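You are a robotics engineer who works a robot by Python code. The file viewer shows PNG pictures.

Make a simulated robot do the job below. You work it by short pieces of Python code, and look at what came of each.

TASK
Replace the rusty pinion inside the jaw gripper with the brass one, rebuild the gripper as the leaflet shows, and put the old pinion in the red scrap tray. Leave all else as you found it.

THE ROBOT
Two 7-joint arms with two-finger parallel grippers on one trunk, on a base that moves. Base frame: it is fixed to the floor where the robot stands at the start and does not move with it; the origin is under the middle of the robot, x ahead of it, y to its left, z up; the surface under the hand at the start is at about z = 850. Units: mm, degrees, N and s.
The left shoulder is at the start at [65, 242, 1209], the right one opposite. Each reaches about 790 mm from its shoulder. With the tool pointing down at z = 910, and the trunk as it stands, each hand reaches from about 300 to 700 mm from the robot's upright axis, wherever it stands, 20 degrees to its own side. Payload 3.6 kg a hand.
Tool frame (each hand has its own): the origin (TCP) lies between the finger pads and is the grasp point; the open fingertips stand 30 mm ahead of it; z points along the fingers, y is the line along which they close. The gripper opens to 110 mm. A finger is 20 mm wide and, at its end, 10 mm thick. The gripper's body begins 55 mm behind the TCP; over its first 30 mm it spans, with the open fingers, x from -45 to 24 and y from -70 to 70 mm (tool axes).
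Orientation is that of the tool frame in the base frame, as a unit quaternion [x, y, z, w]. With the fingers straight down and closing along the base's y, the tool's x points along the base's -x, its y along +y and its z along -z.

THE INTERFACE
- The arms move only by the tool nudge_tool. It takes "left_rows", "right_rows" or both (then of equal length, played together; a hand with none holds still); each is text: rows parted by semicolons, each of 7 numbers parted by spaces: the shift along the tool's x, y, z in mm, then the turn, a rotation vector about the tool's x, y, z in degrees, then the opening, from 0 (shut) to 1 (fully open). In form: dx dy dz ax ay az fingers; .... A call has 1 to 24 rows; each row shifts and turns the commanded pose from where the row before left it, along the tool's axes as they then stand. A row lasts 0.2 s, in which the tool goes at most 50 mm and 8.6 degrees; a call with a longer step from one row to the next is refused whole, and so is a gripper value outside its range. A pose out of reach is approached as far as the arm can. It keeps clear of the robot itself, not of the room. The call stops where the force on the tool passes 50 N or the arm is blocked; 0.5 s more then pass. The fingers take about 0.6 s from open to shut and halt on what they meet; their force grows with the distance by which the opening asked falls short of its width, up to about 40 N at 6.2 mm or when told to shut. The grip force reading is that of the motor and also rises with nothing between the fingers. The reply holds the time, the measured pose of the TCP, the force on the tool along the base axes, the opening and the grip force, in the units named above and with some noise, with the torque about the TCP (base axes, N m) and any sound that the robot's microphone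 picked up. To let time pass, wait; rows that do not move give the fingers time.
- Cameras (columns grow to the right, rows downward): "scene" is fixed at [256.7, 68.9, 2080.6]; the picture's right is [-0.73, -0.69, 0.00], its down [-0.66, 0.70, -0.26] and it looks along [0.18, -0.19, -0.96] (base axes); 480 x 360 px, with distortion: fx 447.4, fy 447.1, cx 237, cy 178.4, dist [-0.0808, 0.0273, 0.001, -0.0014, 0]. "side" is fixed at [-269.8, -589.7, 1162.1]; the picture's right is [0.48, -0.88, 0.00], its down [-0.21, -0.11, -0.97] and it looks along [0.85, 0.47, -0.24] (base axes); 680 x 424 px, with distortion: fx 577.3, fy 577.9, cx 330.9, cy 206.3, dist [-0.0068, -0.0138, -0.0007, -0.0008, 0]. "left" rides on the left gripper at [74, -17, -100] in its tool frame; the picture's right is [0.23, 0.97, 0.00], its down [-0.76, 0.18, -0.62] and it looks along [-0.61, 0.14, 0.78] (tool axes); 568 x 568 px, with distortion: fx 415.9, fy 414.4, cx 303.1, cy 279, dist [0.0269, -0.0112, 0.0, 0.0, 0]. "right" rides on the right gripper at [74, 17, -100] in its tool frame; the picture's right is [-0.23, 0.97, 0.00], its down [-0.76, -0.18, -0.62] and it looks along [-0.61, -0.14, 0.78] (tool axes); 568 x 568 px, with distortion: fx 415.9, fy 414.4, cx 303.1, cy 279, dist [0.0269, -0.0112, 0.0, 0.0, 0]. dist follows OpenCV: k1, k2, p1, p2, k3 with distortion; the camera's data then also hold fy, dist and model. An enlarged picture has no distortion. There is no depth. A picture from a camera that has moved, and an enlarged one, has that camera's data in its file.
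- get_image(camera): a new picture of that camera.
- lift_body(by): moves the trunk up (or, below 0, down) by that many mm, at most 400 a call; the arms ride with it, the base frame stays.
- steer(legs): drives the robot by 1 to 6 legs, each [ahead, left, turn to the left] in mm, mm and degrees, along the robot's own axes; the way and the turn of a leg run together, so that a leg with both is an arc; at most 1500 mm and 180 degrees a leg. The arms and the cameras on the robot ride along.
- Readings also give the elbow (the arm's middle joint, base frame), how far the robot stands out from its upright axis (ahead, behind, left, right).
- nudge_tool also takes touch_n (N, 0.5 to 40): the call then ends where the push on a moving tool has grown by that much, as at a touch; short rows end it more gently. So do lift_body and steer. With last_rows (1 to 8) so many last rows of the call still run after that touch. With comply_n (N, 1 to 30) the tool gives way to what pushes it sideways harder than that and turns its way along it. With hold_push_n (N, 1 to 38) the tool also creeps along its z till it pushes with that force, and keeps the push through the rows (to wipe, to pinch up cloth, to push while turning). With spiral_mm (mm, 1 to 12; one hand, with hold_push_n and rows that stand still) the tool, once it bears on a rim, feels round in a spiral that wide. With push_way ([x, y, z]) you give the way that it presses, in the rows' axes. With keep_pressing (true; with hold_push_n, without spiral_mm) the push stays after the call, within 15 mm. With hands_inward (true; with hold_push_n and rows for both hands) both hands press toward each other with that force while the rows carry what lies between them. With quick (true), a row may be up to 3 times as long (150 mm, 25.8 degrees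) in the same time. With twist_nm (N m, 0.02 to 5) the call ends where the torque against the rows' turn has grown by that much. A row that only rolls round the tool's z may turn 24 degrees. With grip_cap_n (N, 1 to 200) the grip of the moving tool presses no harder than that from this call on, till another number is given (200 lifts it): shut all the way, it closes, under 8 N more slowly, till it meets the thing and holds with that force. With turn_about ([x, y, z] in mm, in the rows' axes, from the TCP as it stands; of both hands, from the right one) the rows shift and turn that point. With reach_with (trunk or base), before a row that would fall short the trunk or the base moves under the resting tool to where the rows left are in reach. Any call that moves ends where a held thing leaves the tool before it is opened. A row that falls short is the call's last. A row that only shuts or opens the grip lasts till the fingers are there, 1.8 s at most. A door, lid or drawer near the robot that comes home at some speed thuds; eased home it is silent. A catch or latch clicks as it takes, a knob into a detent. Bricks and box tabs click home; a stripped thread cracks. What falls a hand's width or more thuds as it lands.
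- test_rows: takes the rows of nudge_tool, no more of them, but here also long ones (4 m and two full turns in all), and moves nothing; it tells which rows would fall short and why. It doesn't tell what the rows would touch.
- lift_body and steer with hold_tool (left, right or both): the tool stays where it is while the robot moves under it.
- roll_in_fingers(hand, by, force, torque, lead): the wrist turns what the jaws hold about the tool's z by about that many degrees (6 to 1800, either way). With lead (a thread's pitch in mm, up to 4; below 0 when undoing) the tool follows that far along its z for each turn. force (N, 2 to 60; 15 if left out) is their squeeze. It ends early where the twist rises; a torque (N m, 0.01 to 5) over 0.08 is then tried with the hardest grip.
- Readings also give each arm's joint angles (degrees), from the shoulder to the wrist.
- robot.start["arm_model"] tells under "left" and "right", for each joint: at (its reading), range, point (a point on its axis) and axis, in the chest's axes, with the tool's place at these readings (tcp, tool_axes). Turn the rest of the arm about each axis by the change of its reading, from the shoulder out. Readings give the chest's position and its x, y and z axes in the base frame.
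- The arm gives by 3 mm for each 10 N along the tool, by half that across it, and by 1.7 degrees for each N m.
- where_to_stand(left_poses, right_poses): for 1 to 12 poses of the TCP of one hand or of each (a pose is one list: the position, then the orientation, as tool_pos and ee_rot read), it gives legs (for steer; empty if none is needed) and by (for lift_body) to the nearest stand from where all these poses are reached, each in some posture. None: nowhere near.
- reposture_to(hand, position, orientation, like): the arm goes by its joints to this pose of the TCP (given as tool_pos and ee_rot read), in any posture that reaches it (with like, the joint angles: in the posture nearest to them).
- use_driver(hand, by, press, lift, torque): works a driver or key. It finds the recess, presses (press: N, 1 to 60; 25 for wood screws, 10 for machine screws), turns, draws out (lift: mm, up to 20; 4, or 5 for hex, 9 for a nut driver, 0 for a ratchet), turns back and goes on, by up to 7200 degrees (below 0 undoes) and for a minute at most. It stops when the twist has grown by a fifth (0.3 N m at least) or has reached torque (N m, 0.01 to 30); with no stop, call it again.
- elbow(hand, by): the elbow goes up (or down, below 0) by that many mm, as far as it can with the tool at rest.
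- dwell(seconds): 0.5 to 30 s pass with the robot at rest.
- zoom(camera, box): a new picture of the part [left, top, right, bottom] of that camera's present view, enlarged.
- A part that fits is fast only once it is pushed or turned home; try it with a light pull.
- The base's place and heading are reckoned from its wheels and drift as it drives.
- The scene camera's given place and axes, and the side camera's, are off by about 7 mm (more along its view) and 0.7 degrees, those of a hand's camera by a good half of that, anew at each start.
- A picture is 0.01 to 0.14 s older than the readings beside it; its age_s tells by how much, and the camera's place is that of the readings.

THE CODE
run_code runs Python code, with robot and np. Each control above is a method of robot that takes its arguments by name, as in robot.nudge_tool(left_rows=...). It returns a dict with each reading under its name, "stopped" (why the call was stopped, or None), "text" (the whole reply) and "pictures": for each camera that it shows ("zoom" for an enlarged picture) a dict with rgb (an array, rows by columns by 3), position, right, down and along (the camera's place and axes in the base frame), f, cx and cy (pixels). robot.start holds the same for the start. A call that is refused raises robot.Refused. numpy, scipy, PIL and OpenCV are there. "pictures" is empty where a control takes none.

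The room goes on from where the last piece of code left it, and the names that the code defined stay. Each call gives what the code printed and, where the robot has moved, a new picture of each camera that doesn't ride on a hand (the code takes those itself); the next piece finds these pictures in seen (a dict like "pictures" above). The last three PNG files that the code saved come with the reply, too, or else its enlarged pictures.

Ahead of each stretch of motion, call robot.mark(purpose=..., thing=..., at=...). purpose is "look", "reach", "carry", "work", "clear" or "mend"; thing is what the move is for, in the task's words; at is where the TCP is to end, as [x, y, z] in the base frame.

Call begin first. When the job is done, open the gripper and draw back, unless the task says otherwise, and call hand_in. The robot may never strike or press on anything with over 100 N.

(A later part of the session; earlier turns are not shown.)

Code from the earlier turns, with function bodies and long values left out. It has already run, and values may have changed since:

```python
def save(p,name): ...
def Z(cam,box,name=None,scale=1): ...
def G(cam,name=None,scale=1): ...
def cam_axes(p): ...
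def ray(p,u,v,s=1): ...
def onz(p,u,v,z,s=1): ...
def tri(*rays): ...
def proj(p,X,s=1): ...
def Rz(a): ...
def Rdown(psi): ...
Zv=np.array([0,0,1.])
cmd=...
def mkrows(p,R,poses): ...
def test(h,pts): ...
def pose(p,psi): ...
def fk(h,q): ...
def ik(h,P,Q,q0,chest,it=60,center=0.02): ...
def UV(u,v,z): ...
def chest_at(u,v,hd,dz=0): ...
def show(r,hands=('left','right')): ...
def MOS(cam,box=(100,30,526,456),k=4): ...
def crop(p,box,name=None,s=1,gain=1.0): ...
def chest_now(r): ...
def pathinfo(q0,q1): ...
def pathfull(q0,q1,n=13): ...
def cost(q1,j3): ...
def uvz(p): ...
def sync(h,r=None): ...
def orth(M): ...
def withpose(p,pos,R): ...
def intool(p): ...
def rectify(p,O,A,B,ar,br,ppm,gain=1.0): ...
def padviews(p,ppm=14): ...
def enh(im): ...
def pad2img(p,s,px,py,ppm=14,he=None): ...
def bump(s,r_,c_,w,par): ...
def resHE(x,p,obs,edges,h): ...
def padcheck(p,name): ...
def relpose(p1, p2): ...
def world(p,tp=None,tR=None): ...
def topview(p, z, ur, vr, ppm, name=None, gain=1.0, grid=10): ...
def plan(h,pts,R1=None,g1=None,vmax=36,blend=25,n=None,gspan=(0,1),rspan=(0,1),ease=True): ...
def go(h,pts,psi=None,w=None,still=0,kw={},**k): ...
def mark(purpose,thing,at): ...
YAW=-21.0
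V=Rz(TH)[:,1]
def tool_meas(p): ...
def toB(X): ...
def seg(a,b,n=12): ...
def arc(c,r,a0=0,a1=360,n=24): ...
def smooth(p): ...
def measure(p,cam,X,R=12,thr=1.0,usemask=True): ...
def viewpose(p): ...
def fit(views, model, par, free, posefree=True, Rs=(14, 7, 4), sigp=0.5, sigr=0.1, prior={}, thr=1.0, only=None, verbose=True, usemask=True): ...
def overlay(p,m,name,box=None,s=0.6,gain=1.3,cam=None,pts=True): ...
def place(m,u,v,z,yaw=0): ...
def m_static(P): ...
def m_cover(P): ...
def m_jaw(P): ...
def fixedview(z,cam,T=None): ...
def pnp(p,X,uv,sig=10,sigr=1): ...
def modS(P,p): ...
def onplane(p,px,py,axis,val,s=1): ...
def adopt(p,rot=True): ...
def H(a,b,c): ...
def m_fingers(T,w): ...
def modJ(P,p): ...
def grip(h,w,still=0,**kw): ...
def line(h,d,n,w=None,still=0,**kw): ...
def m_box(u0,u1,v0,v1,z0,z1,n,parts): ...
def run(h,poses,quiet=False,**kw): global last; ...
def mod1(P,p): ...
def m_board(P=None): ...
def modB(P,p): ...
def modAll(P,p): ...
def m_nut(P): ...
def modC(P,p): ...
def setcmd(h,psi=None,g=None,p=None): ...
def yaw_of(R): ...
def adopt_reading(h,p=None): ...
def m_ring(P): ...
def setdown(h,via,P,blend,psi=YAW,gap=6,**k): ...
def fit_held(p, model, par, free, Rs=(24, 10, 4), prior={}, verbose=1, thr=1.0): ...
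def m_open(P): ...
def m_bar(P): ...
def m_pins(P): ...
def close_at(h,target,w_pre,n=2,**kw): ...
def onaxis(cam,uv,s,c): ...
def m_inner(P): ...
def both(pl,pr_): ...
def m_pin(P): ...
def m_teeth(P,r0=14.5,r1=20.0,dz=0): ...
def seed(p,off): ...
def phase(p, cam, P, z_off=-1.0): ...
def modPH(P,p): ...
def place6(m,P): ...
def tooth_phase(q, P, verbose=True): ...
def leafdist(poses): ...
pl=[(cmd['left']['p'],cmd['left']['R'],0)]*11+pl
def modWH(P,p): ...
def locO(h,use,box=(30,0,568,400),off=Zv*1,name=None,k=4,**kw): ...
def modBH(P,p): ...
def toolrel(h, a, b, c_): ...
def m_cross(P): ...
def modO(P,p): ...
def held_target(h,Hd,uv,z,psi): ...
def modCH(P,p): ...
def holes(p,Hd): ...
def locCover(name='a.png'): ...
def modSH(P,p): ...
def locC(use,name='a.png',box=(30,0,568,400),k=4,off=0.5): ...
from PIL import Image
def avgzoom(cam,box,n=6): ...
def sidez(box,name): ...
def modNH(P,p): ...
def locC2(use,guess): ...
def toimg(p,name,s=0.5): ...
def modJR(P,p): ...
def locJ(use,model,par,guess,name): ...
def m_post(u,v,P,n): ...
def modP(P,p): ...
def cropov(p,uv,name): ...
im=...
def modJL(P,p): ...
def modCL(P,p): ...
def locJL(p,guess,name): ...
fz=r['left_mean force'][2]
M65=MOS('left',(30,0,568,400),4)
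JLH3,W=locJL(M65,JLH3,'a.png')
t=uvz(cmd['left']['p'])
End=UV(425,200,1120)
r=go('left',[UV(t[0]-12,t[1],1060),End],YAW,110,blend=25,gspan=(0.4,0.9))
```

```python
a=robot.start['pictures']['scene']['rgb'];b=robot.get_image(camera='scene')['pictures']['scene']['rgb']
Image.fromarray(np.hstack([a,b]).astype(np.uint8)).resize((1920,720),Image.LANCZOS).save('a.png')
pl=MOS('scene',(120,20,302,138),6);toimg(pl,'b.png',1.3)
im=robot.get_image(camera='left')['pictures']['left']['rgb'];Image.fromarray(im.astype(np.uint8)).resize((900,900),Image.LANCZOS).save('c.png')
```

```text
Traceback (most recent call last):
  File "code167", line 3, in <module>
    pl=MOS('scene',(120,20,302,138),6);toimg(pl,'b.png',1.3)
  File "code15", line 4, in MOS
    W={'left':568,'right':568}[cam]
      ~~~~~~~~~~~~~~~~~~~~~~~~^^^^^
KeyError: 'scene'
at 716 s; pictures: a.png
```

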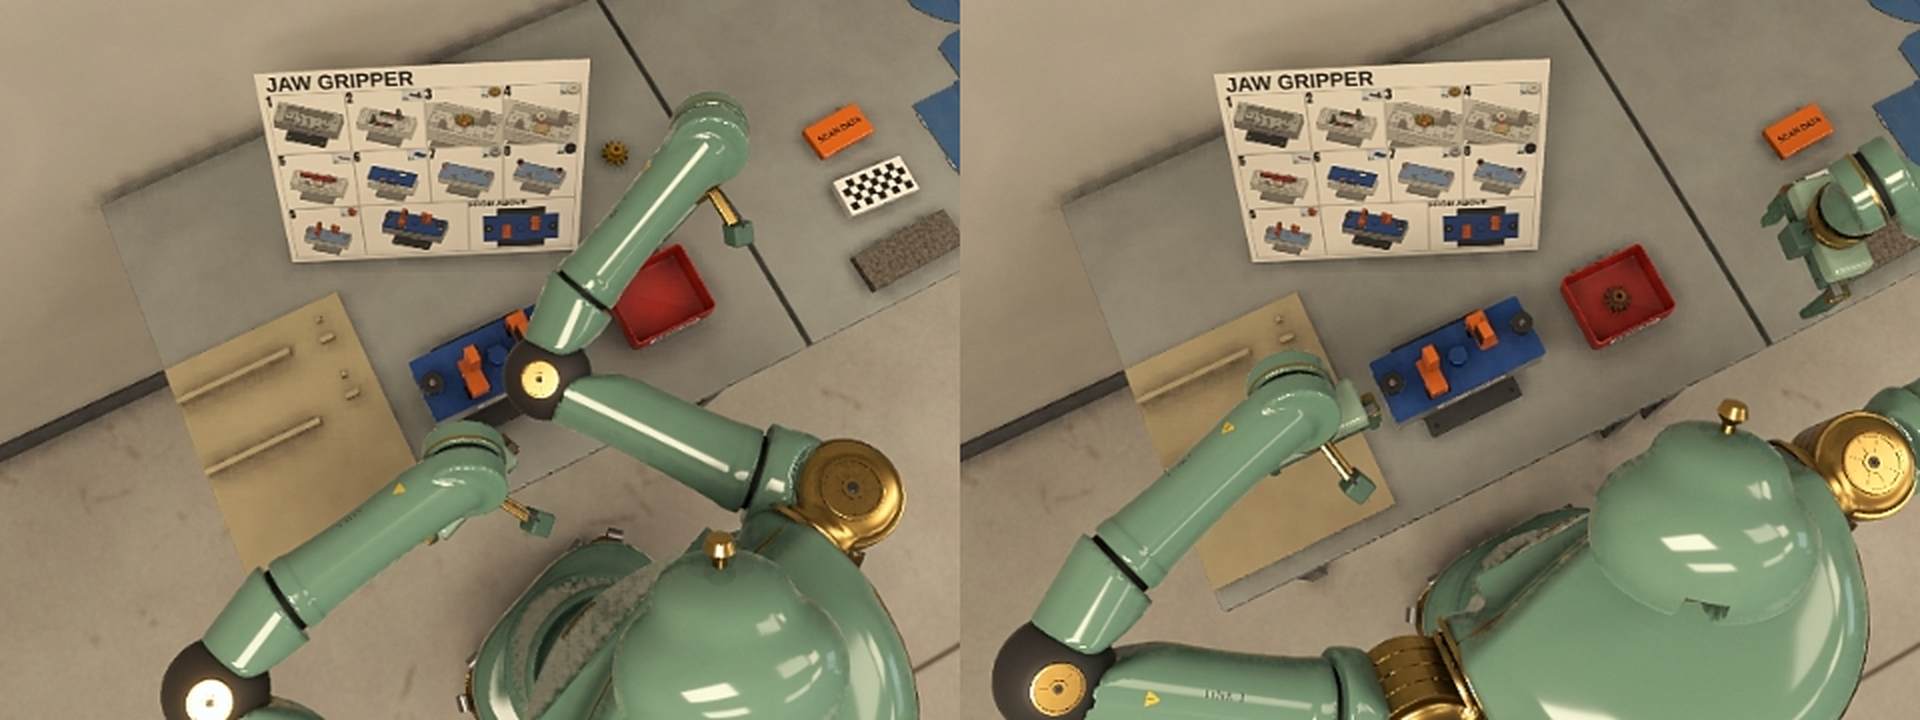

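```python
z1=robot.zoom(camera='scene',box=[135,68,295,135])['pictures']['zoom']['rgb'];Image.fromarray(z1.astype(np.uint8)).resize((1200,900),Image.LANCZOS).save('a.png')
im=robot.get_image(camera='left')['pictures']['left']['rgb'];Image.fromarray(im.astype(np.uint8)).resize((900,900),Image.LANCZOS).save('b.png')
im=robot.get_image(camera='right')['pictures']['right']['rgb'];Image.fromarray(im.astype(np.uint8)).save('c.png')
```

```text
at 716 s; pictures: a.png, b.png, c.png
```

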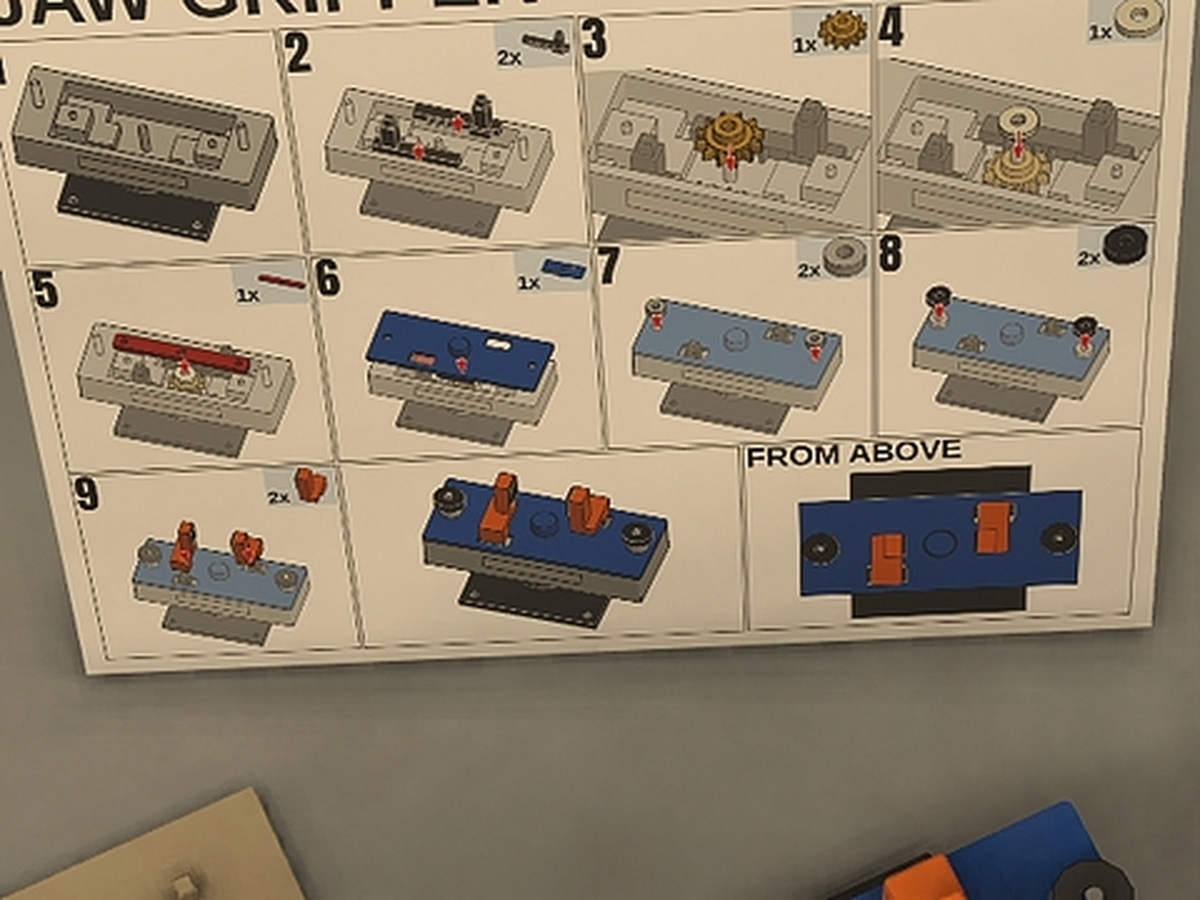

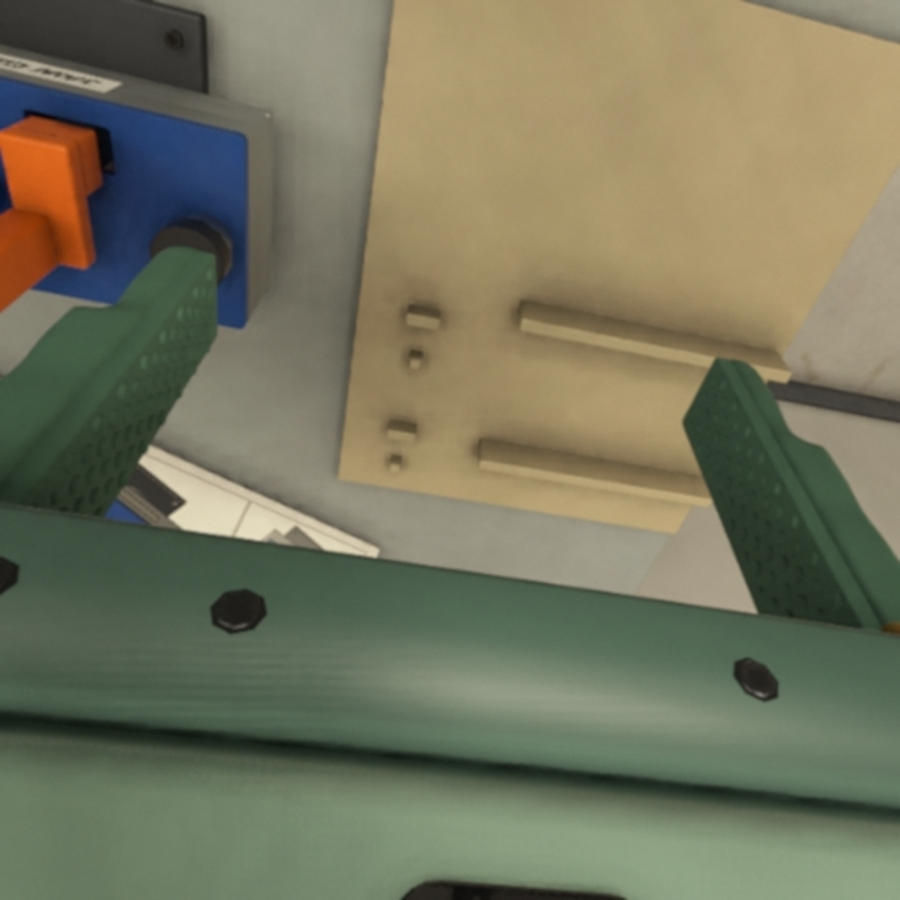

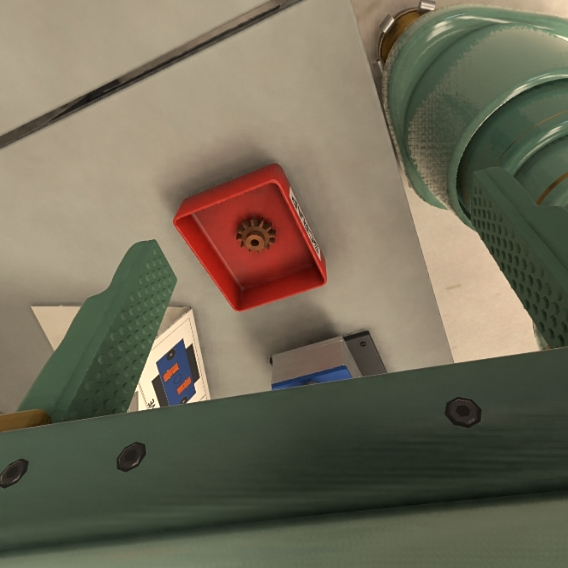

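Request:
hand_in()

```text
Handed in.
```

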